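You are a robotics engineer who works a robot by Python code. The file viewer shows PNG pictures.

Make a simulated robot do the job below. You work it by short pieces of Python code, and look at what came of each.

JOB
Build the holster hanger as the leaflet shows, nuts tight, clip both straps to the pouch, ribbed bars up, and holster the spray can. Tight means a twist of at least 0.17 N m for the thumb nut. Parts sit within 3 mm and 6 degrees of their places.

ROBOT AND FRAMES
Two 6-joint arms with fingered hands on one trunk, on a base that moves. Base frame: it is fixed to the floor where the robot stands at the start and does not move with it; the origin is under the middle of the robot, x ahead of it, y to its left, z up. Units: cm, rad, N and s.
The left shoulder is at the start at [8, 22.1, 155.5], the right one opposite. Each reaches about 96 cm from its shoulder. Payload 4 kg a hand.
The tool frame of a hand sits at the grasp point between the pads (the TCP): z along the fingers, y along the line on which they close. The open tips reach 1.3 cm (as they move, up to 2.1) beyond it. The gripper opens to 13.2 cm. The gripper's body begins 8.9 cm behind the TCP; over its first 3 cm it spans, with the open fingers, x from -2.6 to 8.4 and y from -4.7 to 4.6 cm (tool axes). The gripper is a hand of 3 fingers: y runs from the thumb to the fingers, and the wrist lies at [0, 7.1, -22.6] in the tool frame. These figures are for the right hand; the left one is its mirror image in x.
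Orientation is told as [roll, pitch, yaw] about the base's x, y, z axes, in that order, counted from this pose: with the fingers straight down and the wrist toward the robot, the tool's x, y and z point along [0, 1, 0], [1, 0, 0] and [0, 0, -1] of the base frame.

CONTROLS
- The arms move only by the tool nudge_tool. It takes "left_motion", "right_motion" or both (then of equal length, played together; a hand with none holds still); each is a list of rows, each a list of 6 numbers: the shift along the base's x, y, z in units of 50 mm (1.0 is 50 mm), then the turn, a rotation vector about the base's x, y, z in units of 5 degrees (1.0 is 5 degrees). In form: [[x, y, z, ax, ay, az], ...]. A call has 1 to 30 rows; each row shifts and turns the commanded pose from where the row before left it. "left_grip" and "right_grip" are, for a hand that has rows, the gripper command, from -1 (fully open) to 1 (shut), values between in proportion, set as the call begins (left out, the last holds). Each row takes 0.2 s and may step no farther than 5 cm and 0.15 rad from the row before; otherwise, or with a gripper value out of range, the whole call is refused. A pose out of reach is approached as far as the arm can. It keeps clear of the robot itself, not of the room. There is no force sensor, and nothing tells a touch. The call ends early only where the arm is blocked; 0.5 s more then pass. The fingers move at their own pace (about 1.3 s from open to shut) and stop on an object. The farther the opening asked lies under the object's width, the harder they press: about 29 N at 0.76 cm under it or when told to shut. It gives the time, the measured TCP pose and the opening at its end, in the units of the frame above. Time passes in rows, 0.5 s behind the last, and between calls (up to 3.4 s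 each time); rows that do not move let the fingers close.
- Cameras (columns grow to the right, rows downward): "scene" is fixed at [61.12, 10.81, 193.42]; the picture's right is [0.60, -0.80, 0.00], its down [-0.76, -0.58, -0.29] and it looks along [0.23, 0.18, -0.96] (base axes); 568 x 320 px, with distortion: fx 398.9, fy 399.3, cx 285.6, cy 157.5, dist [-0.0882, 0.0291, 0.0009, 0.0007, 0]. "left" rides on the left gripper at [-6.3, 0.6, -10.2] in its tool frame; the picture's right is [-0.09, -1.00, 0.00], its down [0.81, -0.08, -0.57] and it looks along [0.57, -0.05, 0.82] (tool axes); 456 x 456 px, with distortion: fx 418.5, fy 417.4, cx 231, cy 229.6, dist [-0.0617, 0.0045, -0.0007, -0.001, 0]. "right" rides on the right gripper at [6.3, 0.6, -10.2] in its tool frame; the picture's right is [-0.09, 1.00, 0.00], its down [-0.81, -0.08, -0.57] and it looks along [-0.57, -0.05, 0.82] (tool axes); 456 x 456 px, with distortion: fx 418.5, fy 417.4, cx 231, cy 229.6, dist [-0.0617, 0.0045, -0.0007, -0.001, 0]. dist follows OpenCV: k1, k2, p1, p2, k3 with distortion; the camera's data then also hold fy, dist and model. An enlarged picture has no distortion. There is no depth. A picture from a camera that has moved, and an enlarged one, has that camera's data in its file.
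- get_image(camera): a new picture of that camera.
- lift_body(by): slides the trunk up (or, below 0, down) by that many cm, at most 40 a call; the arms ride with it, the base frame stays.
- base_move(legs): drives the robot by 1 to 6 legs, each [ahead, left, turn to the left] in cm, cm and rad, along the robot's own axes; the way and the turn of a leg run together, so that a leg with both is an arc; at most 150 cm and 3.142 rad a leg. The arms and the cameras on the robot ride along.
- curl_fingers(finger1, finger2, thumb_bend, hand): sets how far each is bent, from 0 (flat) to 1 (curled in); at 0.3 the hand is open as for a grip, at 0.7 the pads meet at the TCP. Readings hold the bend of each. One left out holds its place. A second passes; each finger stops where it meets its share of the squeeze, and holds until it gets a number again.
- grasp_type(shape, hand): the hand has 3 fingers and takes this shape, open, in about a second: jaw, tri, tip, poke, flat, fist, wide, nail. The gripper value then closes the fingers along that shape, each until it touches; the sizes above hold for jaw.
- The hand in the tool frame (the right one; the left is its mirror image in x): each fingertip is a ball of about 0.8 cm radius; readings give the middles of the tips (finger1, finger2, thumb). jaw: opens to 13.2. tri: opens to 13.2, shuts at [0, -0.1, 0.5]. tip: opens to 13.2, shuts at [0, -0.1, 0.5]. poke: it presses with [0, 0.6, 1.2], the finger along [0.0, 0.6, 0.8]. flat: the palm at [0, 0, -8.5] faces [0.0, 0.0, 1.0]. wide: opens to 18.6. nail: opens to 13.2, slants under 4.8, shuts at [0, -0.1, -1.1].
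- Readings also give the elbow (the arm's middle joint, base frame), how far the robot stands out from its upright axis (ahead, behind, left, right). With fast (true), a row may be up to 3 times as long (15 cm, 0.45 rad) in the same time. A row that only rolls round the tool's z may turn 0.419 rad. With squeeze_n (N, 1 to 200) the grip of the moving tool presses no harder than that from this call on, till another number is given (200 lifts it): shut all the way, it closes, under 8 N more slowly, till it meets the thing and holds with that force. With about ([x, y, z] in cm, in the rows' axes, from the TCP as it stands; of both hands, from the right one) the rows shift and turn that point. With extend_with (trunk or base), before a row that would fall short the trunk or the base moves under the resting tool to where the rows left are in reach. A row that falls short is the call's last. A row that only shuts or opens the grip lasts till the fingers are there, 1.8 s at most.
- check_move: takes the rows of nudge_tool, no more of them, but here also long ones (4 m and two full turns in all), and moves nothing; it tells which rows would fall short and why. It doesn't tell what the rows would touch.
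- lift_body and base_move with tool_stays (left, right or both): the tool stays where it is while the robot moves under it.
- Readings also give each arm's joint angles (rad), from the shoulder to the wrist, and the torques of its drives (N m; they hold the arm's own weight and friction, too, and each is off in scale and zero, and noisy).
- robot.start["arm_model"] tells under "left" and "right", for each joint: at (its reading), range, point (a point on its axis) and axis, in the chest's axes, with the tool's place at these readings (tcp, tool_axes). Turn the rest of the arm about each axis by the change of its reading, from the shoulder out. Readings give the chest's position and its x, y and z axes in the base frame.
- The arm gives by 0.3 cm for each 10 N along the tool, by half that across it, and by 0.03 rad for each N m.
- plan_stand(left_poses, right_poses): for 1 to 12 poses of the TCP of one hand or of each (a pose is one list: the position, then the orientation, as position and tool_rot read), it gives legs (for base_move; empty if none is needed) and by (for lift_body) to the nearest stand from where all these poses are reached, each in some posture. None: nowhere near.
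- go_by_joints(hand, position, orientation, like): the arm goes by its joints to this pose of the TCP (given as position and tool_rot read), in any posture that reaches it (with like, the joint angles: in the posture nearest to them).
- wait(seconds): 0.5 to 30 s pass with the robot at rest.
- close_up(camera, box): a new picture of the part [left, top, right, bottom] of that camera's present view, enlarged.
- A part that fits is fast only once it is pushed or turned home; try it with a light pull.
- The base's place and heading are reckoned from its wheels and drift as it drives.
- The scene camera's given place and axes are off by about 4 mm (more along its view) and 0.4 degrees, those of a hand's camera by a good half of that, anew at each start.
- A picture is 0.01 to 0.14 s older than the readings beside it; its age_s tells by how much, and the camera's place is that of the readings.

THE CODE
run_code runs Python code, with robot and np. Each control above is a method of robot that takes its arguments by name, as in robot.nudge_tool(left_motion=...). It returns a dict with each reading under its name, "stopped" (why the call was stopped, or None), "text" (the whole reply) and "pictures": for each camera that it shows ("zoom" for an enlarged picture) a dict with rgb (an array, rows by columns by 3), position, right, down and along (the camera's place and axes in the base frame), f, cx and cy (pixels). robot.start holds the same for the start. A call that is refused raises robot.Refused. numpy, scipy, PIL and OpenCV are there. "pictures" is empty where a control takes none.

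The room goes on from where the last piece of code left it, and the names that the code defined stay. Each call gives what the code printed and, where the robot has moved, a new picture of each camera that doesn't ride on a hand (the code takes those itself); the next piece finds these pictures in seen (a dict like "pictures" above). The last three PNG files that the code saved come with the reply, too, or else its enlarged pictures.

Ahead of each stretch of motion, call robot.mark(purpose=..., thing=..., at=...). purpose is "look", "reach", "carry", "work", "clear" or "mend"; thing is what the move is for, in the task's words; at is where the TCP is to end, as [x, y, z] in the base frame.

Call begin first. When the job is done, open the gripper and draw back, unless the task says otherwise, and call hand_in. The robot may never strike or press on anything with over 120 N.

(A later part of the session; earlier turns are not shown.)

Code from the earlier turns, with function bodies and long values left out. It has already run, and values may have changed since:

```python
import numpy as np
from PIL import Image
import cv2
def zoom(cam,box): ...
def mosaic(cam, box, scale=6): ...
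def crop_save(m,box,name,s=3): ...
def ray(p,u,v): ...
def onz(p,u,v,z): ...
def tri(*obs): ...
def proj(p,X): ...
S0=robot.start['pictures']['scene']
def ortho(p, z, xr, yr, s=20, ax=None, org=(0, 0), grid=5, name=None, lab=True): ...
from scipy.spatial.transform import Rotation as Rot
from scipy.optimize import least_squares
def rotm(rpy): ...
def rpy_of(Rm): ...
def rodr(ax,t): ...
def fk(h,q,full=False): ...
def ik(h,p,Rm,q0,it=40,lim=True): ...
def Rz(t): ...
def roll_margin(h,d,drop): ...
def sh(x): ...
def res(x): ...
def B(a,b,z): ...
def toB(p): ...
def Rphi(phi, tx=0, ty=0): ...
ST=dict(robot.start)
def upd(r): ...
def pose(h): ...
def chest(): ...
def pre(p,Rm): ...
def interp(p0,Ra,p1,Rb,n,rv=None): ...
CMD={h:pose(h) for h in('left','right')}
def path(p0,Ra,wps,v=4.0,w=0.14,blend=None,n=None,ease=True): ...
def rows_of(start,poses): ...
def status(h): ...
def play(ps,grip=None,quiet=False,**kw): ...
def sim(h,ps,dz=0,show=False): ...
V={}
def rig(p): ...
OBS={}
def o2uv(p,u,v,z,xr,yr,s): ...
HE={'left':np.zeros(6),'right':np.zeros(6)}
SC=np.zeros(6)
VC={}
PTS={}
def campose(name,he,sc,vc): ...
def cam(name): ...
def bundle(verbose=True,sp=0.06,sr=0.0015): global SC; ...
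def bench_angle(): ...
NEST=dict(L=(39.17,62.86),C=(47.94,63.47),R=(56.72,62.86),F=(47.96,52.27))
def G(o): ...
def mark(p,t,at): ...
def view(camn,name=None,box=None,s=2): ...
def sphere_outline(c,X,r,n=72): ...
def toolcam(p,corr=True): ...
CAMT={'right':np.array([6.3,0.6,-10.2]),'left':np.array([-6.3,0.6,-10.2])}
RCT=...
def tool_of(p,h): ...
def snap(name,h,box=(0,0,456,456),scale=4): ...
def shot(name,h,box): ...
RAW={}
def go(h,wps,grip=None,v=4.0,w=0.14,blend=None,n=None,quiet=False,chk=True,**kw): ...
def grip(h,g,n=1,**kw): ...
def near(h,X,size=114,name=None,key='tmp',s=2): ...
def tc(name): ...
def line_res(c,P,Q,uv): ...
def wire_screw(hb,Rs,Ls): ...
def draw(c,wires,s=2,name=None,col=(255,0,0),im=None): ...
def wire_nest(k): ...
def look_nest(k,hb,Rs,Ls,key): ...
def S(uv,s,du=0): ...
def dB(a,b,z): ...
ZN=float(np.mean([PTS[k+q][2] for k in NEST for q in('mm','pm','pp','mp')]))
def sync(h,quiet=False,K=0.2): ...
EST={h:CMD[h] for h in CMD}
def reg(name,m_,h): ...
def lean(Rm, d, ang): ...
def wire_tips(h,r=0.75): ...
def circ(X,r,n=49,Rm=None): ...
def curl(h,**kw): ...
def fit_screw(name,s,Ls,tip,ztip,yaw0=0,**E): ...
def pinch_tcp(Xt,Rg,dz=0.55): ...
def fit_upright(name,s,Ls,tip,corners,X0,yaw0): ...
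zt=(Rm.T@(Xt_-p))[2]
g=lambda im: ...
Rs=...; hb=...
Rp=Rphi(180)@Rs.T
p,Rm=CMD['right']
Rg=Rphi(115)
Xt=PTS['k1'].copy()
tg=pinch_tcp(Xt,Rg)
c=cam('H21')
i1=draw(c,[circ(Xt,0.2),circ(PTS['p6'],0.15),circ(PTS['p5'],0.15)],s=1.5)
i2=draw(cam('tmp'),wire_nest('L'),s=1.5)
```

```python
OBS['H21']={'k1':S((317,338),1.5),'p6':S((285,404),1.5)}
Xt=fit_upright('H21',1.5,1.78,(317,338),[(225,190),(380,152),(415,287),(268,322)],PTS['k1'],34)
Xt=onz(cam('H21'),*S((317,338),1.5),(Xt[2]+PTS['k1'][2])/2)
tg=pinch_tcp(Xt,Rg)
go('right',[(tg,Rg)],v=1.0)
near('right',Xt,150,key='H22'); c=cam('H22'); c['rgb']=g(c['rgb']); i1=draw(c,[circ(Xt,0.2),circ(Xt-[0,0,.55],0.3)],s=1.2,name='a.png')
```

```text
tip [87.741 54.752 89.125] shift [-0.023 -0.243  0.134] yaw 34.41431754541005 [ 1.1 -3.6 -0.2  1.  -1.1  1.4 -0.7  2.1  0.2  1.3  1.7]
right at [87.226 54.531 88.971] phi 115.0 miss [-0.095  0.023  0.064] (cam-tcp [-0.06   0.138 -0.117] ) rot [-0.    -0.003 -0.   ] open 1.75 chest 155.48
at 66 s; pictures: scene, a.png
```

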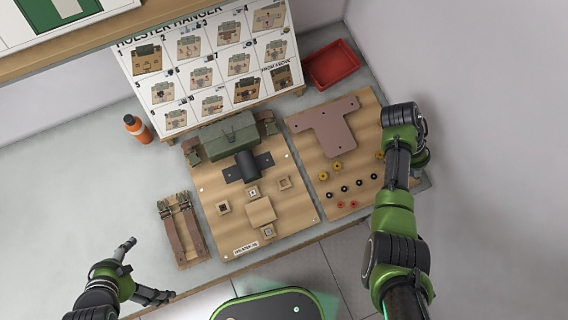

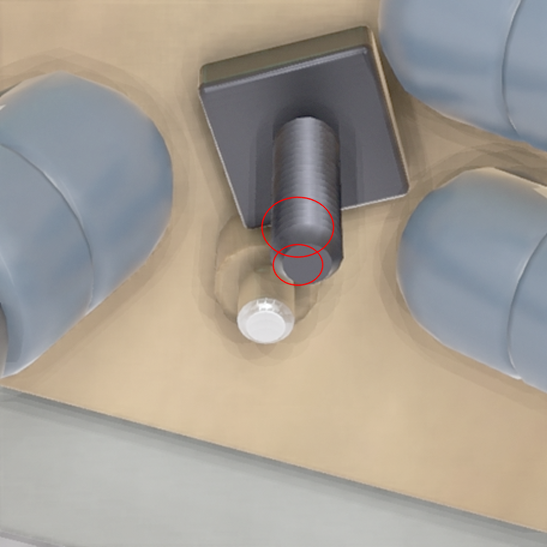

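```python
curl('right',finger2=0.717,thumb_bend=0.724)
near('right',Xt,150,key='H23'); c=cam('H23'); c['rgb']=g(c['rgb']); i1=draw(c,[circ(Xt,0.2)],s=1.2,name='a.png')
```

```text
open 1.2 bend [0.65, 0.69, 0.71] tips [[1.19, 1.69, 0.54], [-1.18, 0.87, 0.5], [0.06, -0.68, 0.25]]
at 67 s; pictures: scene, a.png
```

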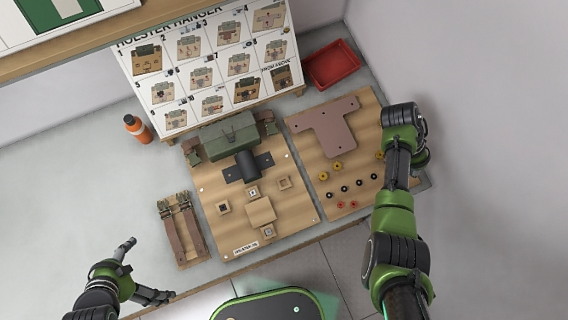

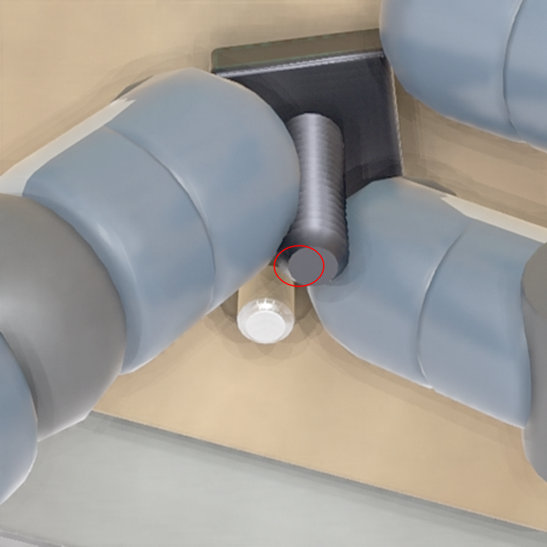

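```python
p,Rm=CMD['right']; zt=(Rm.T@(Xt-p))[2]
hb,Rs=fit_screw('H23',1.2,1.78,(313,266),zt,-2,near=[(225,75),(375,52)],right=[(391,70),(401,165)],bot=[(220,49),(370,30)],left=[(213,70)])
Rp=Rphi(180)@Rs.T; tg=B(*NEST['R'],ZN+0.5)-Rp@hb
mark('carry','second black screw',tg-[0,0,0.9])
go('right',[(p+dB(-0.2,0,3.5),None,1.5),(tg+dB(2,-0.5,3),Rp),(tg+dB(0,0,1.5),Rp),(tg,Rp,1.0)])
look_nest('R',hb,Rs,1.78,'H24')
```

```text
tip [-0.659  0.079 -0.083] tilt deg [-0.718  5.023] yaw -3.0117015100308993 head bottom [-0.459  0.108  2.188] res [ 0.5 -1.1  0.6 -3.1  0.1  1.4  1.7  1.6 -2.   0.2]
sim right rows 14 worst 0.01 margin 0.21 jump 0.11 q [-0.293  0.146  0.     1.362 -0.714 -1.566 -1.35 ]
right at [56.762 62.263 90.706] phi 177.0 miss [-0.158  0.036 -0.019] (cam-tcp [ 0.038  0.003 -0.099] ) rot [ 0.     0.001 -0.   ] open 1.02 chest 155.35
head bottom [56.715 62.915 88.565] nest (np.float64(56.747), np.float64(62.908))
at 71 s; pictures: scene, a.png
```

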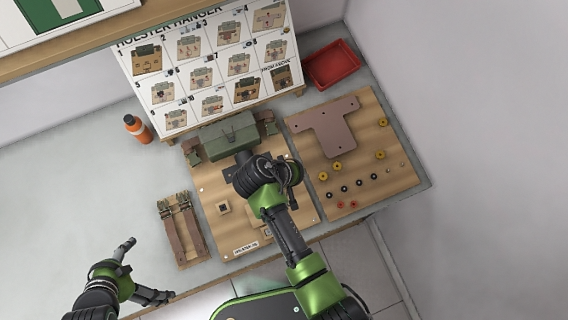

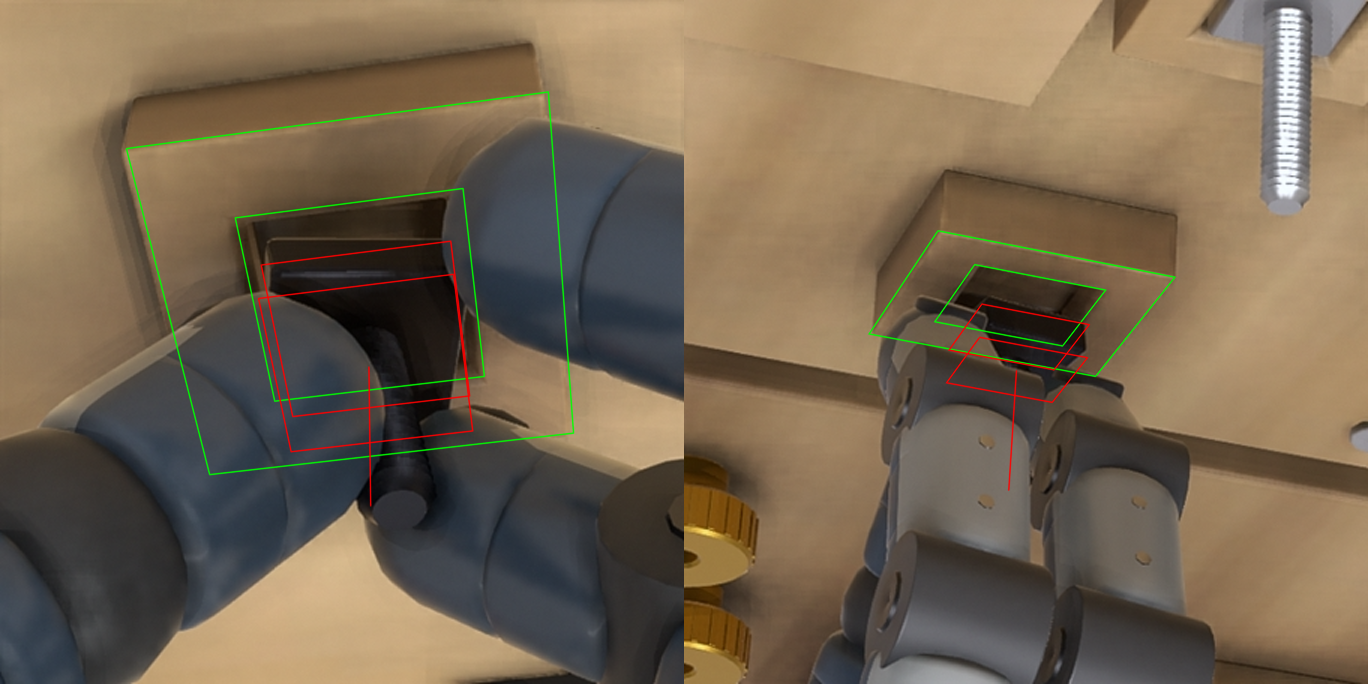

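```python
OBS['H24']={'Rpm':S((125,152),1.5),'Rmm':S((544,93),1.5)}
print(ST['right_fingertips'])
hb,Rs=fit_screw('H24',1.5,1.78,(400,509),zt,5,near=[(280,272),(440,273)],right=[(462,340),(455,395)],bot=[(275,238),(440,239)],left=[(267,280)])
Rp=Rphi(180)@Rs.T; tg=B(*NEST['R'],ZN+0.2)-Rp@hb+dB(0.02,0,0)
go('right',[(tg,Rp)],n=3)
look_nest('R',hb,Rs,1.78,'H25')
```

```text
[[1.19, 1.69, 0.54], [-1.18, 0.87, 0.5], [0.05, -0.51, 0.2]]
tip [-0.68   0.28  -0.104] tilt deg [ 6.129 11.664] yaw 7.708175195669262 head bottom [-0.22   0.038  2.116] res [-1.5 -1.  -3.2  1.2 -0.8 -1.   0.1  2.2  3.3 -0.9]
right at [57.116 62.304 90.279] phi -172.0 miss [ 0.026 -0.015 -0.012] (cam-tcp [-0.022 -0.102 -0.141] ) rot [ 0.002 -0.001 -0.005] open 1.02 chest 155.35
head bottom [56.773 62.906 88.267] nest (np.float64(56.747), np.float64(62.908))
at 72 s; pictures: scene, a.png
```

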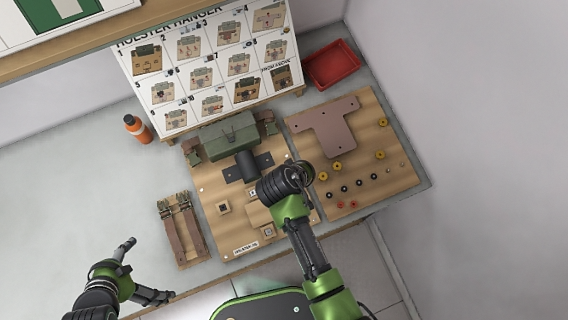

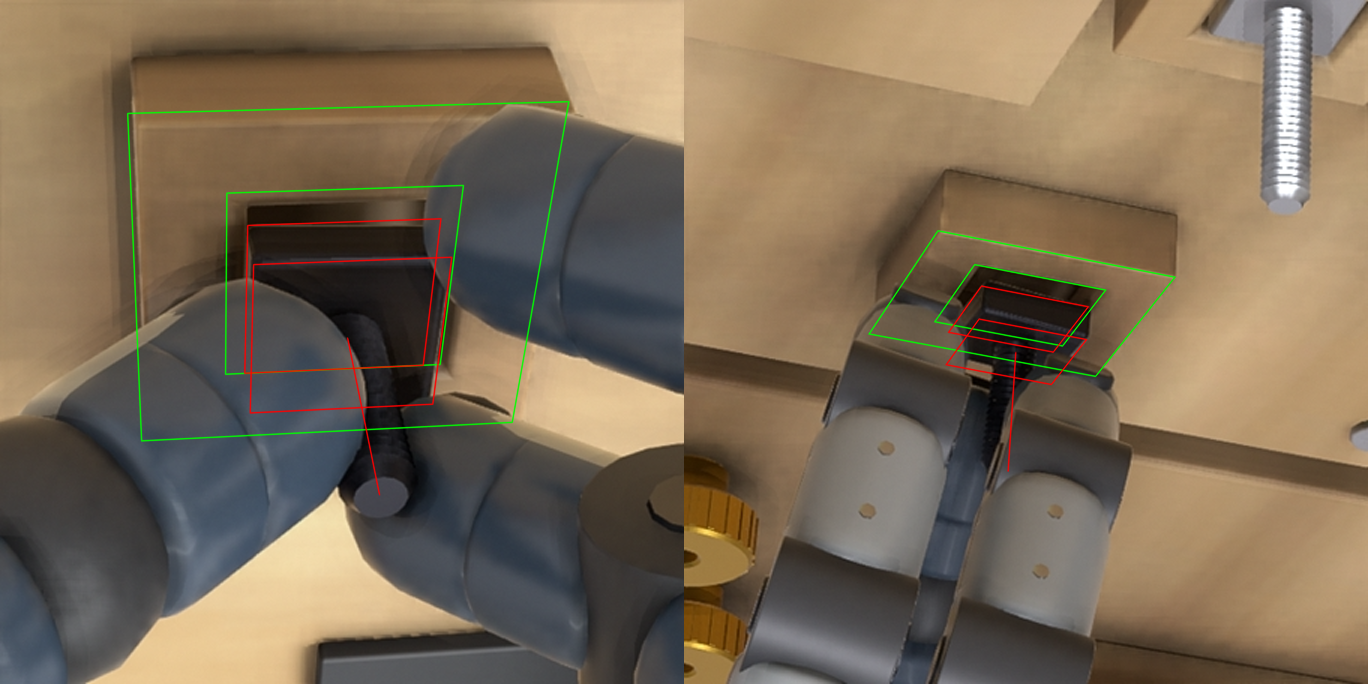

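```python
p,Rm=CMD['right']
go('right',[(p+dB(-0.02,0.02,-0.5),None)],n=2)
look_nest('R',hb,Rs,1.78,'H26')
```

```text
right at [57.11  62.34  89.794] phi -172.0 miss [0.067 0.078 0.076] (cam-tcp [ 0.09   0.014 -0.112] ) rot [ 0.004 -0.001 -0.005] open 0.95 chest 155.36
head bottom [56.768 62.944 87.782] nest (np.float64(56.747), np.float64(62.908))
at 73 s; pictures: scene, a.png
```

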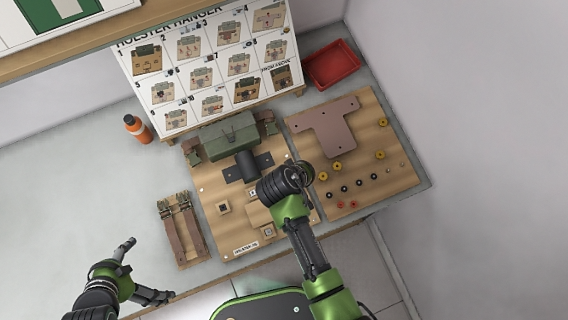

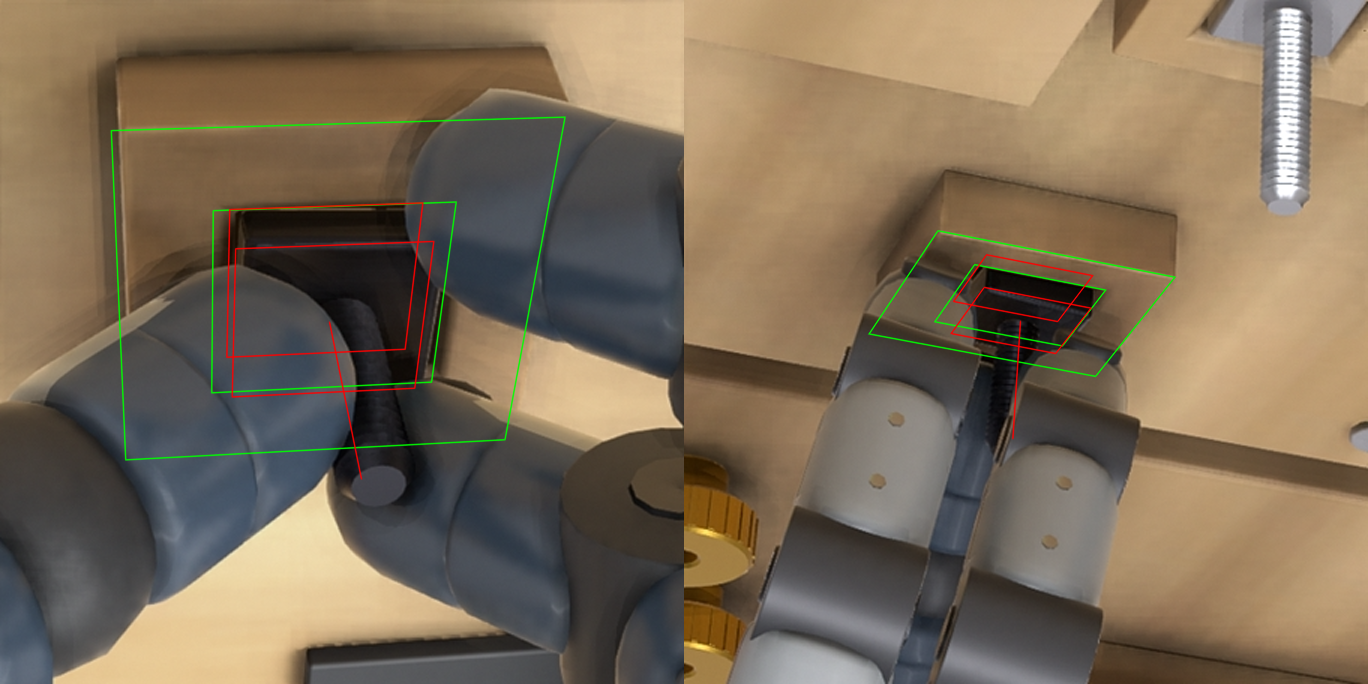

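```python
p,Rm=CMD['right']
mark('clear','second black screw',p+[0,0,3.5])
grip('right',G(2.0))
bundle(verbose=False,sp=0.08); TH=bench_angle()
for k in NEST: NEST[k]=tuple(float(x) for x in np.round(toB(np.mean([PTS[k+q] for q in('mm','pm','pp','mp')],0))[:2],3))
ZN=float(np.mean([PTS[k+q][2] for k in NEST for q in('mm','pm','pp','mp')])); print(NEST,ZN,np.degrees(TH),HE,{k:toB(PTS[k]) for k in('TC','TF','TL','TR')})
Rg=Rphi(180); tg=PTS['TC']+dB(0,-5.1,0)
mark('reach','T-shaped plate',tg+[0,0,0.8])
go('right',[(p+dB(0,-0.2,4.2),None,2.5),(p+dB(4,1.5,5),Rg)],blend=1)
go('right',[(tg+[0,0,5.5],Rg),(tg+[0,0,3.5],Rg)],grip=G(10.4))
r=upd(robot.grasp_type(shape='jaw',hand='right')) if False else None
print(ST['right_fingertips'])
near('left',B(48,58,89),190,key='Ls'); draw(cam('Ls'),sum([wire_nest(k) for k in NEST],[]),s=2,name='a.png');
view('right','b.png',s=1.5);
```

```text
open 1.94 bend [0.63, 0.64, 0.64] tips [[1.23, 1.97, 0.53], [-1.24, 1.75, 0.5], [0.0, -1.74, 0.38]]
{'L': (39.019, 62.911), 'C': (47.819, 63.52), 'R': (56.631, 62.904), 'F': (47.832, 52.28)} 88.0301183176249 -28.954816432700873 {'left': array([-0.153, -0.025, -0.077, -0.001,  0.001,  0.001]), 'right': array([ 0.114, -0.003,  0.018,  0.002, -0.002,  0.003])} {'TC': array([74.969, 77.271, 88.19 ]), 'TF': array([74.976, 66.07 , 88.188]), 'TL': array([66.162, 76.68 , 88.188]), 'TR': array([83.772, 76.665, 88.189])}
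sim right rows 5 worst 0.00 margin 0.40 jump 0.10 q [-0.18   0.216  0.     1.397 -0.699 -1.605 -1.6  ]
right at [61.039 63.885 94.811] phi 180.0 miss [ 0.062 -0.149  0.085] (cam-tcp [-0.014  0.04  -0.102] ) rot [ 0.002 -0.002 -0.001] open 2.01 chest 155.35
sim right rows 7 worst 0.00 margin 0.42 jump 0.14 q [ 0.071  0.586  0.     0.734 -0.725 -1.221 -1.6  ]
right at [74.98  72.196 91.684] phi -180.0 miss [ 0.059  0.122 -0.028] (cam-tcp [0.034 0.098 0.003] ) rot [ 0.002 -0.001 -0.001] open 10.5 chest 155.27
[[1.16, 5.87, 0.57], [-1.17, 5.9, 0.44], [-0.05, -6.14, 0.41]]
at 78 s; pictures: scene, a.png, b.png
```

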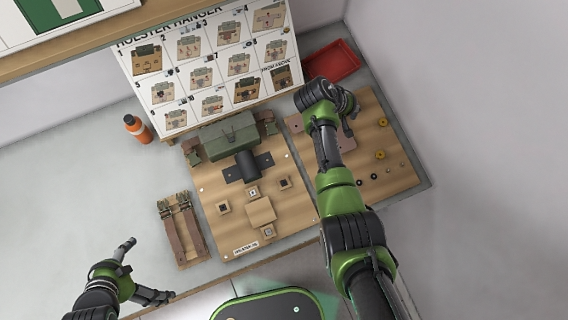

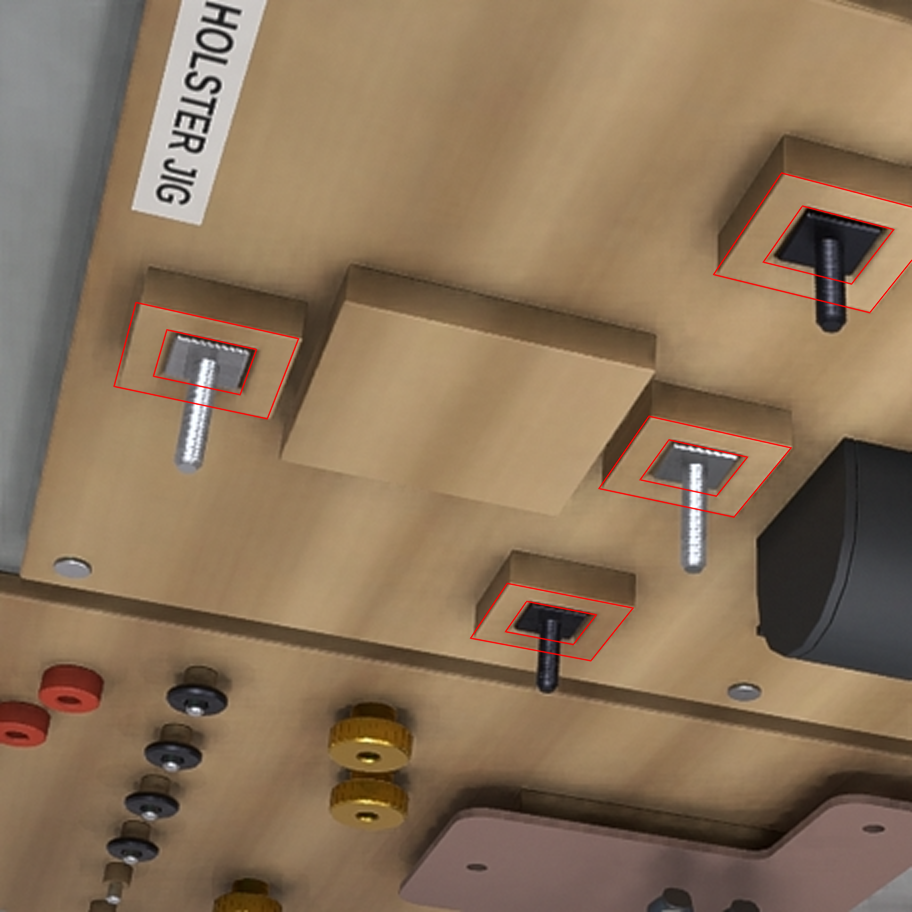

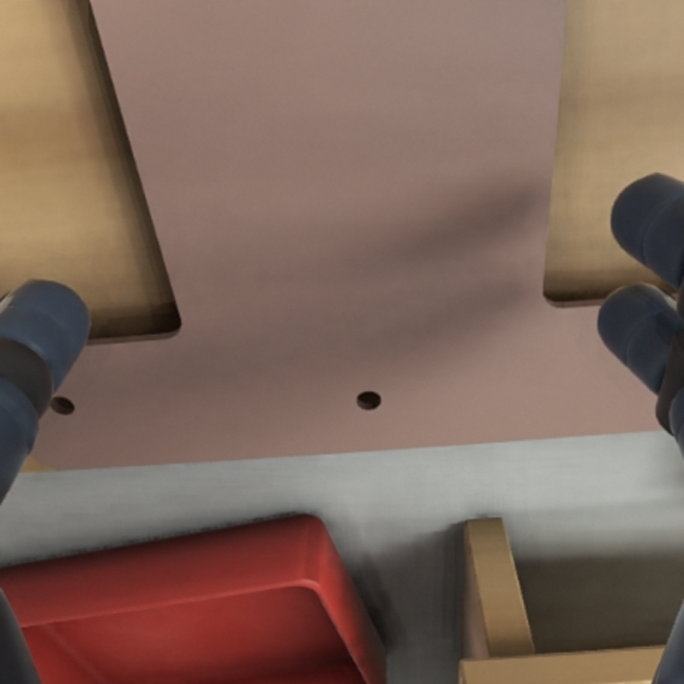

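```python
def crops(h,Xs,size,key,s=1.0,wires=None,half=110,gam=False):
    ims=[]
    base=RAW[h] if h!='scene' else None
    for i,X in enumerate(Xs):
        if h=='scene':
            q=dict(S0); q['position']=q['position']+SC[:3]; Q=Rot.from_rotvec(SC[3:]).as_matrix()
            for k in('right','down','along'): q[k]=Q@q[k]
            u,v=proj(q,X); shot(key+str(i),'scene',[u-47,v-26.5,u+47,v+26.5])
        else: near(h,X,size,key=key+str(i))
        c=cam(key+str(i)); 
        if gam: c['rgb']=g(c['rgb'])
        uv=proj(c,X); im=draw(c,wires[i] if wires else [],s=s); u,v=((uv+.5)*s-.5).round().astype(int)
        im=cv2.copyMakeBorder(im,half,half,half,half,cv2.BORDER_CONSTANT)[v:v+2*half,u:u+2*half]
        CROP[key+str(i)]=(u-half,v-half,s,i*2*half); ims.append(im)
    return np.hstack(ims)
CROP={}
def cuv(key,u,v):  # pixel in the strip (v within its own row) -> pixel in the view
    u0,v0,s,du=CROP[key]; return ((u-du+u0+.5)/s-.5,(v+v0+.5)/s-.5)
LS=dict(L=1.78,C=2.51,R=1.78,F=2.51)
TIP={k:B(*NEST[k],ZN-0.04+LS[k]) for k in 'LCRF'}
Xs=[TIP[k] for k in 'LCRF']; W=[[circ(X,0.2)] for X in Xs]
i1=crops('left',Xs,60,'tL',s=2.5,wires=W,gam=True); i2=crops('scene',Xs,60,'tS',s=6,wires=W,gam=True)
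Image.fromarray(np.vstack([i1,i2])).save('a.png')
go('right',[(B(*toB(tg)[:2],88.42),Rg)],v=1.5)
view('right','b.png',s=1.5);
```

```text
right at [74.979 72.186 88.415] phi 179.9 miss [ 0.05   0.074 -0.027] (cam-tcp [-0.158  0.065 -0.113] ) rot [ 0.    -0.001 -0.001] open 10.5 chest 155.27
at 79 s; pictures: scene, a.png, b.png
```

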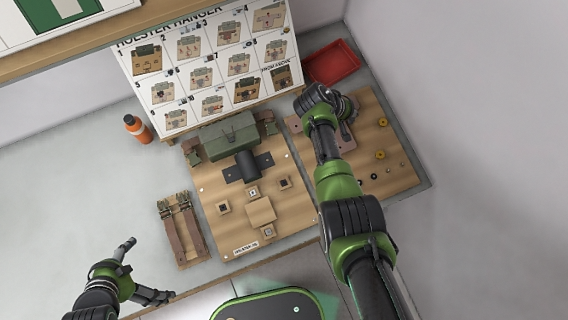

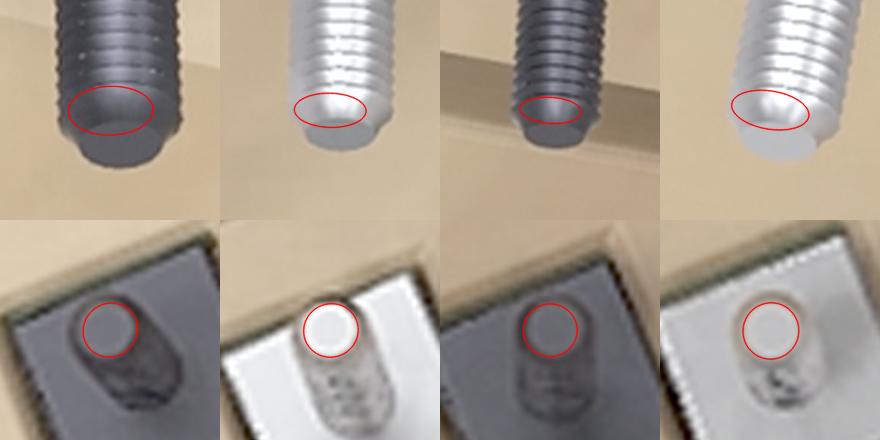

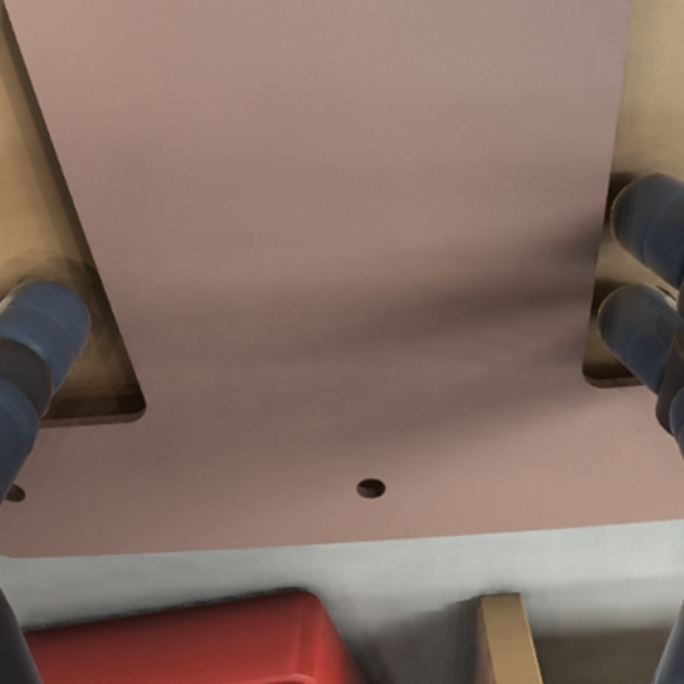

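```python
vc=VC['L1']; EST['left']=CMD['left']=(V['L1']['tcp']+vc[:3],Rot.from_rotvec(vc[3:]).as_matrix()@V['L1']['R'])
grip('right',1,squeeze_n=16)
p,Rm=CMD['right']
mark('carry','T-shaped plate',B(NEST['C'][0],NEST['C'][1]-5.1,88.7))
go('right',[(p+[0,0,2.0],None)],v=1.0)
view('right','b.png',s=1.5); print(ST['right_fingertips'])
near('left',p+[0,0,1],130,key='tmp',name='a.png',s=1.5);
```

```text
open 8.46 bend [0.44, 0.44, 0.44] tips [[1.23, 5.02, 0.46], [-1.21, 4.99, 0.5], [0.05, -5.08, 0.33]]
right at [74.973 72.154 90.384] phi 180.0 miss [-0.029 -0.162 -0.151] (cam-tcp [-0.048 -0.125  0.006] ) rot [-0.001 -0.001 -0.   ] open 5.32 chest 155.27
[[1.31, 3.25, 0.41], [-1.19, 3.01, 0.36], [0.01, -3.72, 0.29]]
at 82 s; pictures: scene, b.png, a.png
```

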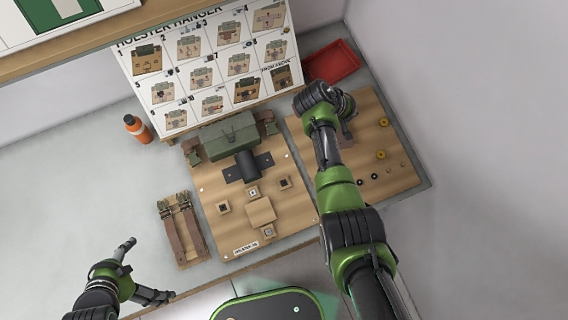

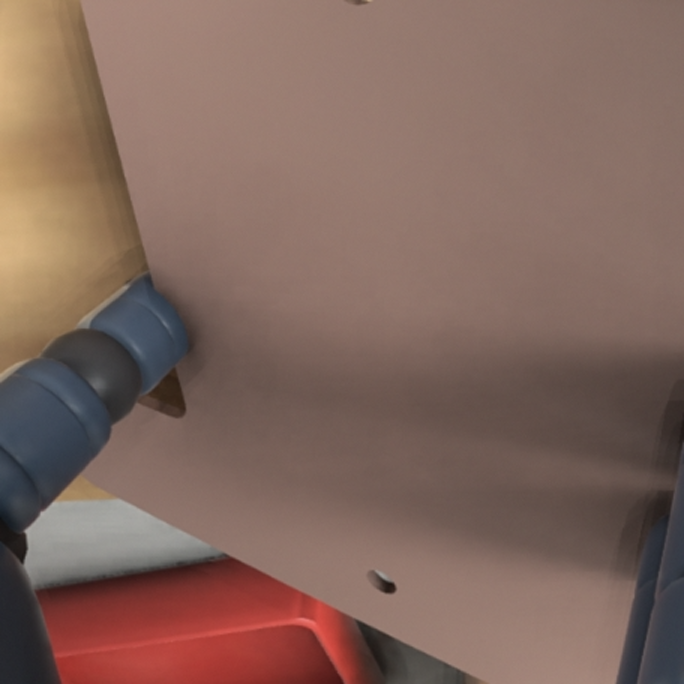

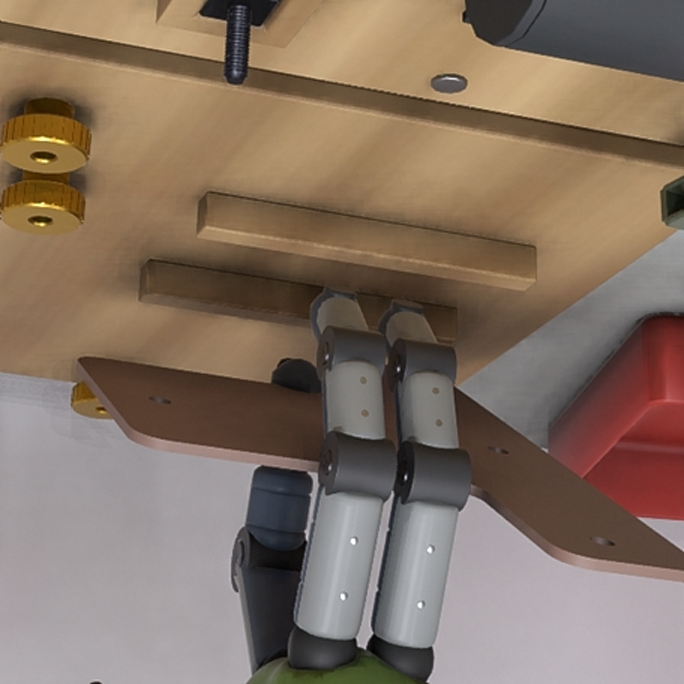

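```python
PL={k:toB(PTS[k])-toB(PTS['TC']) for k in('TC','TF','TL','TR')}
cl=cam('tmp'); reg('rr',zoom('right',[0,0,456,456]),'right'); 
raw=dict(RAW['right']); t_,Rt=EST['right']; 
Rc=Rot.from_rotvec(Rt@HE['right'][3:]).as_matrix()@Rt@RCT['right']; raw.update(position=t_+Rt@(CAMT['right']+HE['right'][:3]),right=Rc[:,0],down=Rc[:,1],along=Rc[:,2])
obs=[(cl,'TF',S((159,400),1.5)),(cl,'TC',S((498,450),1.5)),(cl,'TL',S((601,541),1.5)),(raw,'TC',S((382,581),1.5))]
def r_(x):
    Rm=Rot.from_rotvec(x[3:]).as_matrix()
    return np.concatenate([proj(c,B(*(x[:3]+Rm@(PL[k]-([0,0,0.4] if c is cl else 0)))))-uv for c,k,uv in obs])
so=least_squares(r_,[75,77,93,0,0.6,0]); x=so.x; Rm=Rot.from_rotvec(x[3:]).as_matrix(); print(x[:3],np.degrees(x[3:]),so.fun)
for q in([10.7,2,-.4],[10.7,-2.6,-.4],[-10.7,0,0],[4.6,-5,-.2],[-4.6,-5,-.2],[4.6,-13,-.4],[-4.6,-13,-.4]): print(q,x[:3]+Rm@q)
for nm,uv in dict(b1f=(197,230),b1b=(527,290),b2f=(139,295),b2b=(455,342)).items(): print(nm,toB(onz(cl,*S(uv,1.5),87.79)))
z=zoom('scene',[280,80,400,180]); Image.fromarray(cv2.resize(z['rgb'],None,fx=1.6,fy=1.6,interpolation=cv2.INTER_CUBIC)).save('a.png')
```

```text
[74.759 77.489 92.63 ] [ 0.563 29.443 -1.762] [ 0.438  0.137  0.72   1.654 -0.16  -0.062 -0.004 -1.351]
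[10.7, 2, -0.4] [83.939 79.207 87.025]
[10.7, -2.6, -0.4] [83.793 74.609 87.017]
[-10.7, 0, 0] [65.446 77.778 97.891]
[4.6, -5, -0.2] [78.505 72.371 90.186]
[-4.6, -5, -0.2] [70.497 72.619 94.709]
[4.6, -13, -0.4] [78.152 64.379 89.999]
[-4.6, -13, -0.4] [70.144 64.627 94.522]
b1f [71.771 66.408 87.79 ]
b1b [72.283 77.526 87.79 ]
b2f [78.126 66.354 87.79 ]
b2b [77.966 77.405 87.79 ]
at 82 s; pictures: a.png
```

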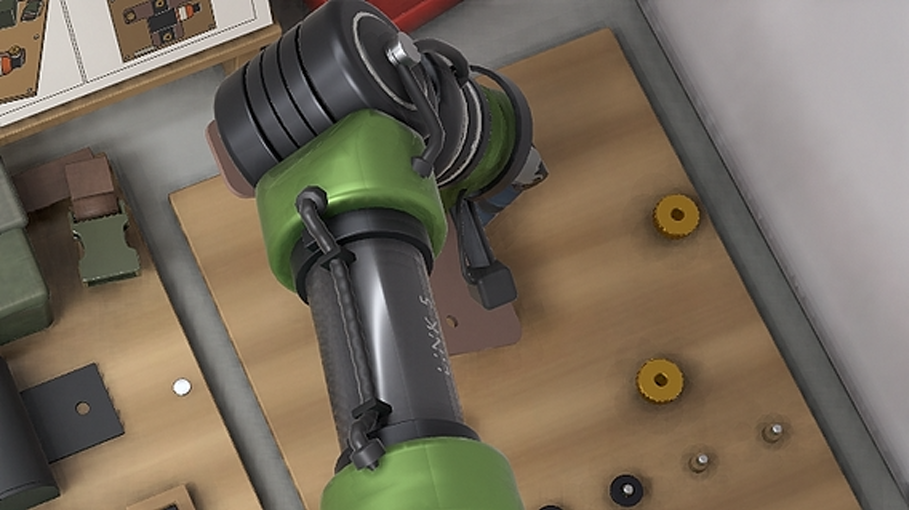

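```python
p,Rm=CMD['right']
mark('mend','T-shaped plate',B(75,72.15,88.4))
go('right',[(p+dB(1.0,-0.1,-0.4),None)],n=2)
grip('right',G(6.8),n=2); sync('right',K=0)
def two(X,sz=130,name='a.png'):
    a_=cv2.resize(RAW['right']['rgb'],None,fx=1.3,fy=1.3,interpolation=cv2.INTER_CUBIC); near('left',X,sz,key='tmp')
    Image.fromarray(np.hstack([a_,cv2.resize(V['tmp']['rgb'],None,fx=1.3,fy=1.3,interpolation=cv2.INTER_CUBIC)])).save(name)
two(B(75,72,90))
```

```text
right at [75.956 72.036 89.984] phi -180.0 miss [-0.083 -0.091 -0.002] (cam-tcp [ 0.03   0.081 -0.056] ) rot [ 0.001 -0.002  0.   ] open 5.21 chest 155.28
open 6.07 bend [0.52, 0.53, 0.51] tips [[1.18, 3.79, 0.45], [-1.21, 3.54, 0.51], [0.02, -4.19, 0.41]]
right at [75.956 72.036 89.984] phi 179.9 miss [-0.148 -0.117  0.033] (cam-tcp [-0.042 -0.05  -0.005] ) rot [ 0.001 -0.006 -0.001] open 6.07 chest 155.41
at 85 s; pictures: scene, a.png
```

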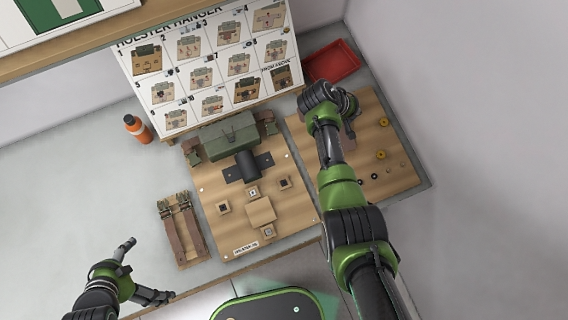

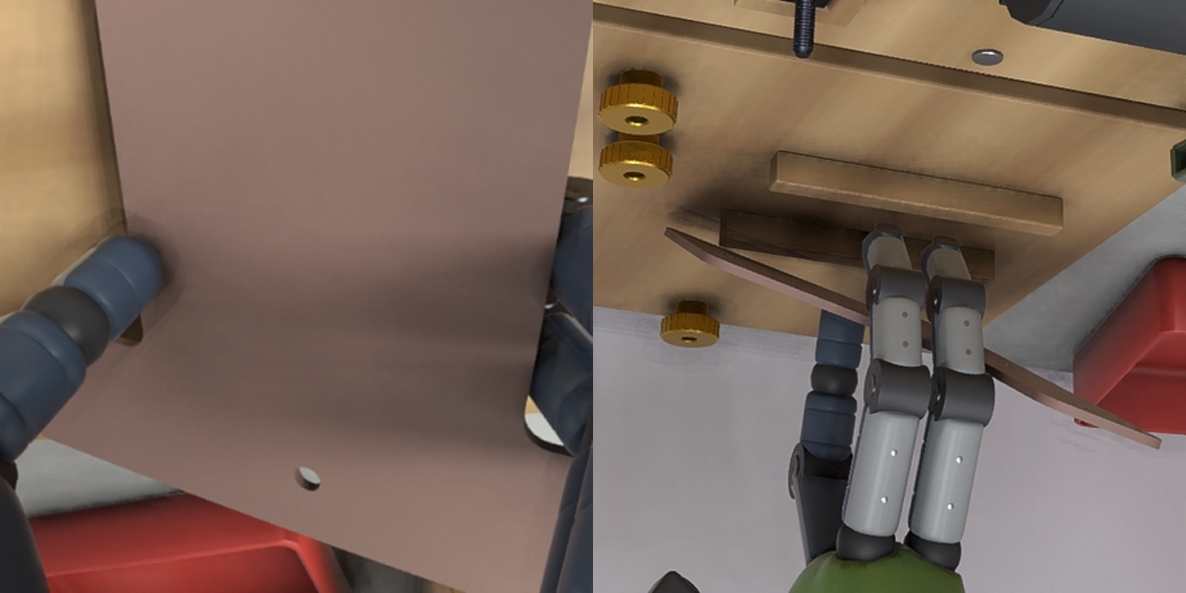

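```python
p,Rm=CMD['right']
go('right',[(p+dB(-0.2,0,-0.5),None)],n=2,grip=G(8.4))
two(B(75,72,89))
print(ST['right_fingertips'])
```

```text
right at [75.75  72.01  89.498] phi 180.0 miss [-0.028 -0.125  0.073] (cam-tcp [ 0.184 -0.104 -0.067] ) rot [ 0.001 -0.001  0.001] open 8.41 chest 155.41
[[1.22, 4.98, 0.46], [-1.13, 5.02, 0.52], [0.02, -5.19, 0.36]]
at 86 s; pictures: scene, a.png
```

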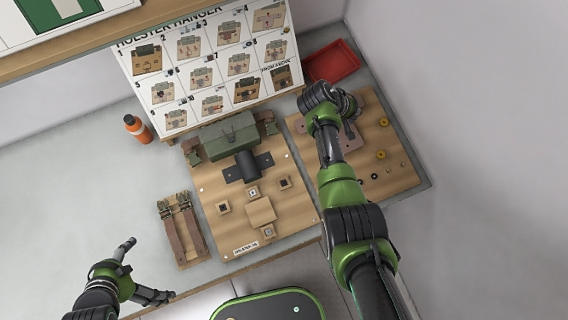

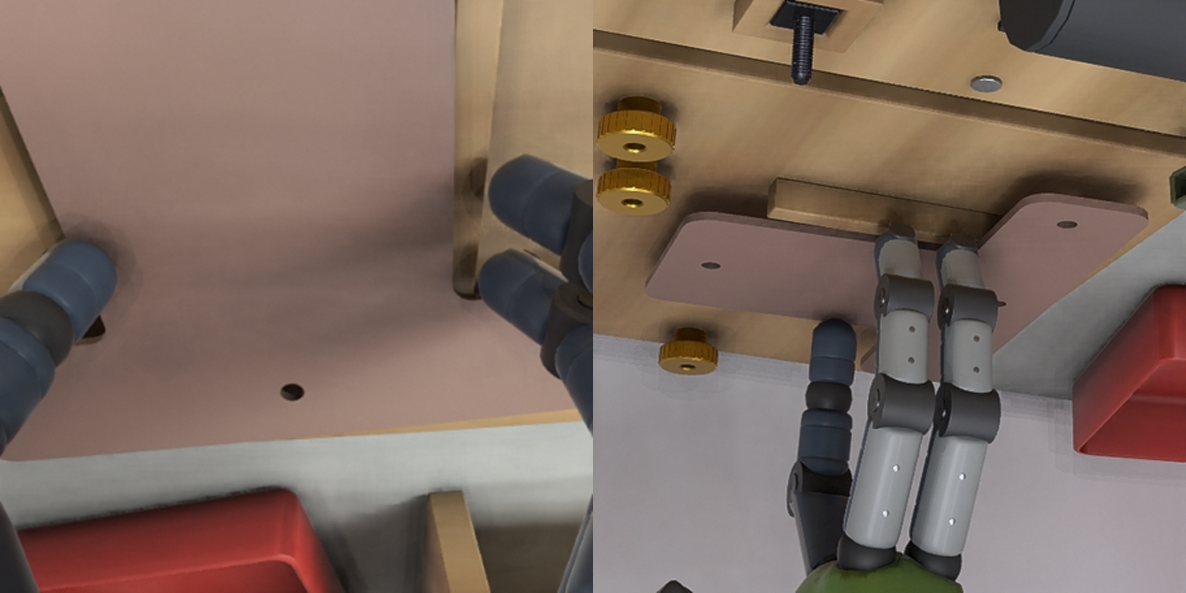

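```python
PADS=[]
def pad_points(h,key,which=(0,1,2),span=50,dbg=True):
    fts=np.array(ST[h+'_fingertips']); ims=[]
    for i in which:
        X=EST[h][0]+EST[h][1]@fts[i]; near(h,X,100,key=key+str(i)); c=toolcam(V[key+str(i)],False)
        ctr=proj(c,fts[i]); fr=proj(c,fts[i]+[0,0.8 if i==2 else -0.8,0])-ctr; a0=np.arctan2(fr[1],fr[0])
        ol=sphere_outline(c,fts[i],0.8,120); im=c['rgb'].astype(np.float32); bl=cv2.GaussianBlur(im[...,2]-im[...,0],(0,0),1.0); pts=[]
        for q in ol:
            d=q-ctr; an=np.degrees((np.arctan2(d[1],d[0])-a0+np.pi)%(2*np.pi)-np.pi)
            if abs(an)>span: continue
            t=np.linspace(0.65,1.35,141); uv=(ctr+np.outer(t,d)).astype(np.float32)
            if uv.min()<1 or uv.max()>454: continue
            pr=cv2.remap(bl,uv[None,:,0],uv[None,:,1],cv2.INTER_LINEAR)[0]; j=np.argmin(np.gradient(pr)); pts.append(uv[j])
        PADS.append((h,key+str(i),fts[i],np.array(pts)))
        im=c['rgb'].copy()
        for u,v in ol[::2]: cv2.circle(im,(int(round(u)),int(round(v))),1,(255,0,0),-1)
        for u,v in pts: cv2.circle(im,(int(round(u)),int(round(v))),1,(0,255,0),-1)
        ims.append(im)
    if dbg: Image.fromarray(np.hstack(ims)).save('a.png')
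def pad_fit(h,fixr=None):
    def r_(x):
        out=[]
        for hh,k,ft,pts in PADS:
            if hh!=h: continue
            c=toolcam(V[k],False); Q=Rot.from_rotvec(HE[h][3:]).as_matrix(); C=c['position']+x[:3]
            for u,v in pts:
                o,d=ray(c,u,v); out.append(np.linalg.norm(np.cross(ft-C,Q@d))-(fixr or x[3]))
        return np.array(out)
    so=least_squares(r_,[0,0,0,0.8],loss='soft_l1',f_scale=0.02); print(h,'cam shift, radius',so.x,'rms',np.sqrt((so.fun**2).mean()))
    return so.x
pad_points('right','pA'); pad_fit('right'); pad_fit('right',0.8); print(HE['right'])
```

```text
right cam shift, radius [0.055 0.011 0.075 0.859] rms 0.027838938112274877
right cam shift, radius [ 0.161  0.022 -0.1    0.8  ] rms 0.02877819955463647
[ 0.114 -0.003  0.018  0.002 -0.002  0.003]
at 86 s; pictures: a.png
```

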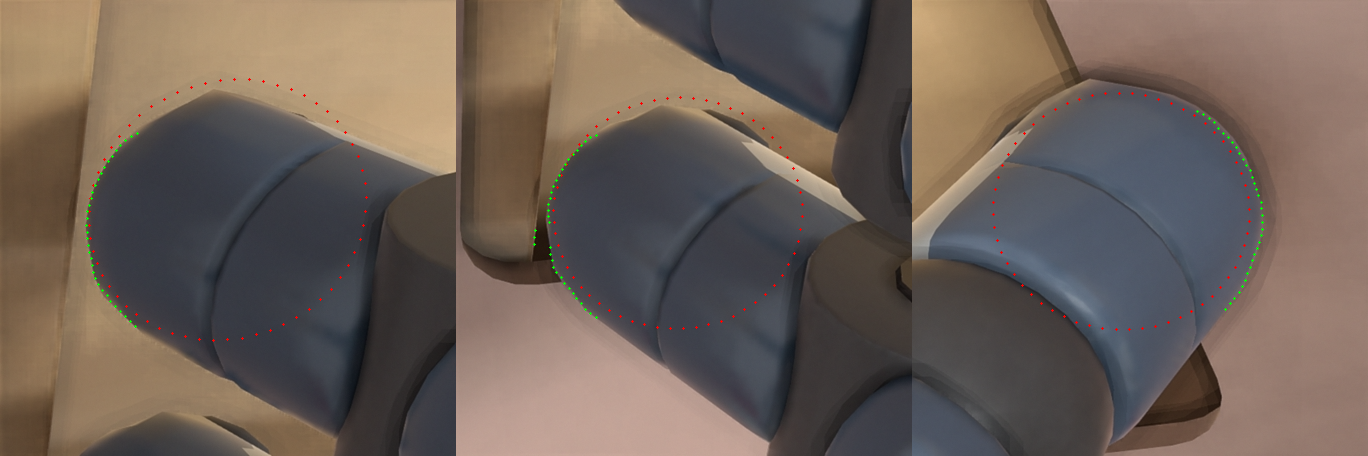

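```python
def rawcam(h):
    raw=dict(RAW[h]); t_,Rt=EST[h]
    Rc=Rot.from_rotvec(Rt@HE[h][3:]).as_matrix()@Rt@RCT[h]; raw.update(position=t_+Rt@(CAMT[h]+HE[h][:3]),right=Rc[:,0],down=Rc[:,1],along=Rc[:,2]); return raw
cl=cam('tmp'); zp=PTS['TC'][2]
print('TF',toB(onz(cl,*S((711,265),1.3,593),zp)),'TL',toB(onz(cl,*S((1067,224),1.3,593),zp)),'TC',toB(onz(rawcam('right'),*S((292,392),1.3),zp)))
m_=snap('Rp','right',box=(0,0,456,360),scale=2)
ortho(cam('Rp'),zp,(68,84),(65,79),s=50,ax=TH,grid=1,name='a.png');
```

```text
TF [76.864 65.771 88.19 ] TL [67.538 75.87  88.19 ] TC [76.517 77.023 88.19 ]
at 86 s; pictures: a.png
```

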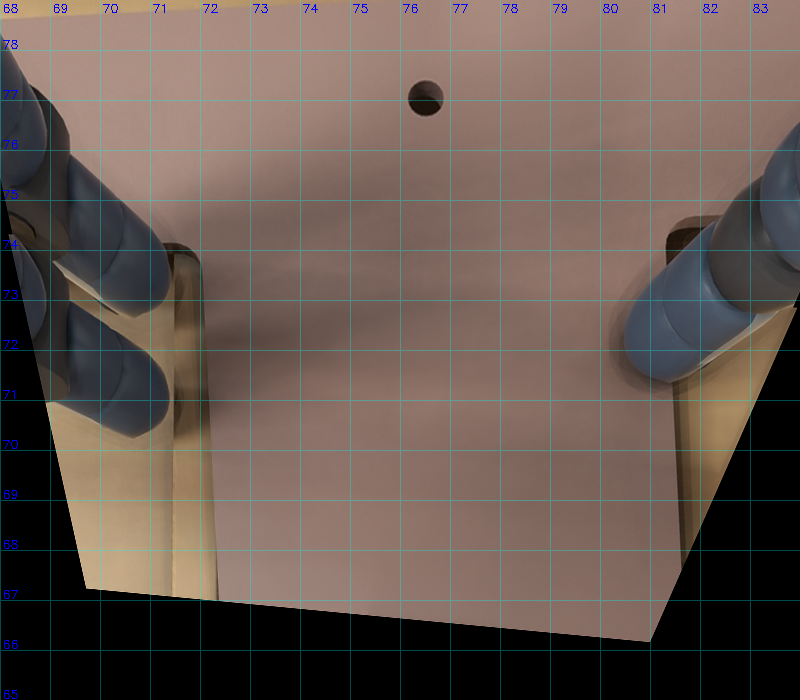

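```python
mark('mend','T-shaped plate',B(75.35,71.9,88.45))
r=upd(robot.grasp_type(shape='jaw',hand='right')); print(ST['right_opening'],ST['right_fingertips'])
Rg=Rphi(181.5)
go('right',[(B(75.35,71.85,88.45),Rg)],n=2)
go('right',[CMD['right']],n=3,grip=G(9.5),squeeze_n=5)
print(ST['right_opening'],ST['right_fingertips'],ST['right_bend'])
m_=snap('Rp','right',box=(0,0,456,360),scale=2)
ortho(cam('Rp'),zp,(67,83),(65,79),s=50,ax=TH,grid=1,name='a.png');
```

```text
13.11 [[1.16, 7.41, 0.55], [-1.17, 7.41, 0.47], [-0.02, -7.37, 0.44]]
right at [75.36  71.844 88.454] phi -178.7 miss [ 0.049 -0.028  0.02 ] (cam-tcp [-0.082 -0.041  0.02 ] ) rot [-0.003 -0.001 -0.003] open 13.13 chest 155.41
right at [75.367 71.842 88.46 ] phi -178.7 miss [ 0.034 -0.011  0.028] (cam-tcp [-0.082 -0.035  0.023] ) rot [-0.002 -0.    -0.002] open 9.49 chest 155.41
9.49 [[1.24, 5.51, 0.58], [-1.16, 5.55, 0.48], [-0.01, -5.56, 0.36]] [0.41, 0.42, 0.42]
at 89 s; pictures: scene, a.png
```

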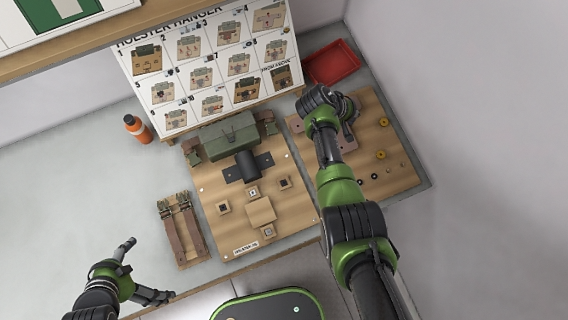

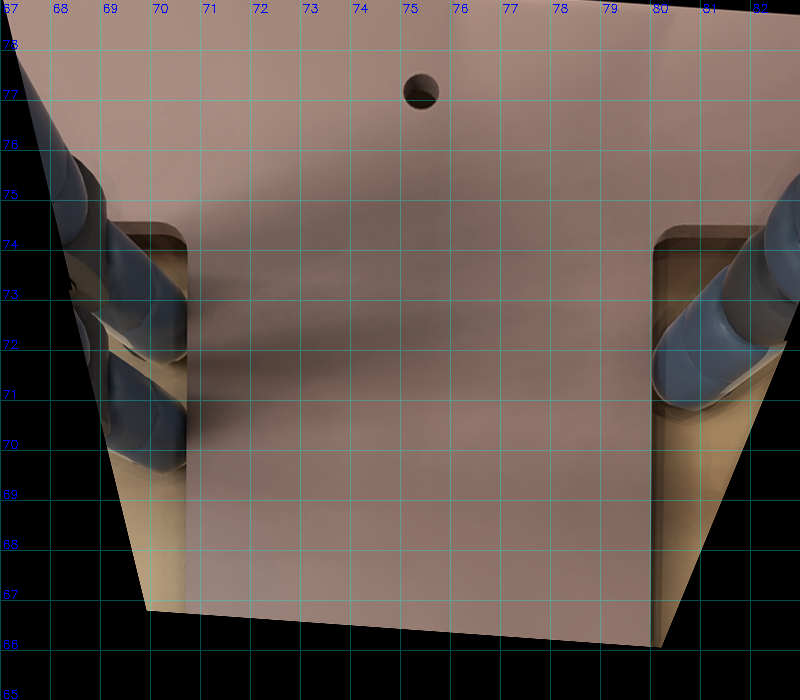

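```python
p,Rm=CMD['right']
go('right',[(p+[0,0,0.06],Rphi(180))],n=1)
grip('right',G(8.8),n=2,squeeze_n=8)
mark('carry','T-shaped plate',B(NEST['C'][0],NEST['C'][1]-5.3,88.7))
p,Rm=CMD['right']
go('right',[(p+[0,0,1.5],None)],v=0.8)
print(ST['right_opening'],ST['right_fingertips'],ST['right_bend'])
two(B(75,72,89.5))
```

```text
right at [75.35  71.845 88.531] phi 179.8 miss [-0.084  0.014  0.056] (cam-tcp [ 0.029 -0.055 -0.11 ] ) rot [-0.003  0.001 -0.003] open 9.56 chest 155.41
open 8.72 bend [0.43, 0.43, 0.44] tips [[1.14, 5.32, 0.56], [-1.21, 5.29, 0.46], [-0.02, -5.32, 0.46]]
right at [75.347 71.84  90.028] phi 179.8 miss [-0.016 -0.024 -0.014] (cam-tcp [-0.067  0.153 -0.027] ) rot [-0.003  0.001 -0.003] open 8.9 chest 155.41
8.9 [[1.14, 5.32, 0.56], [-1.21, 5.29, 0.46], [0.0, -5.38, 0.4]] [0.43, 0.43, 0.43]
at 92 s; pictures: scene, a.png
```

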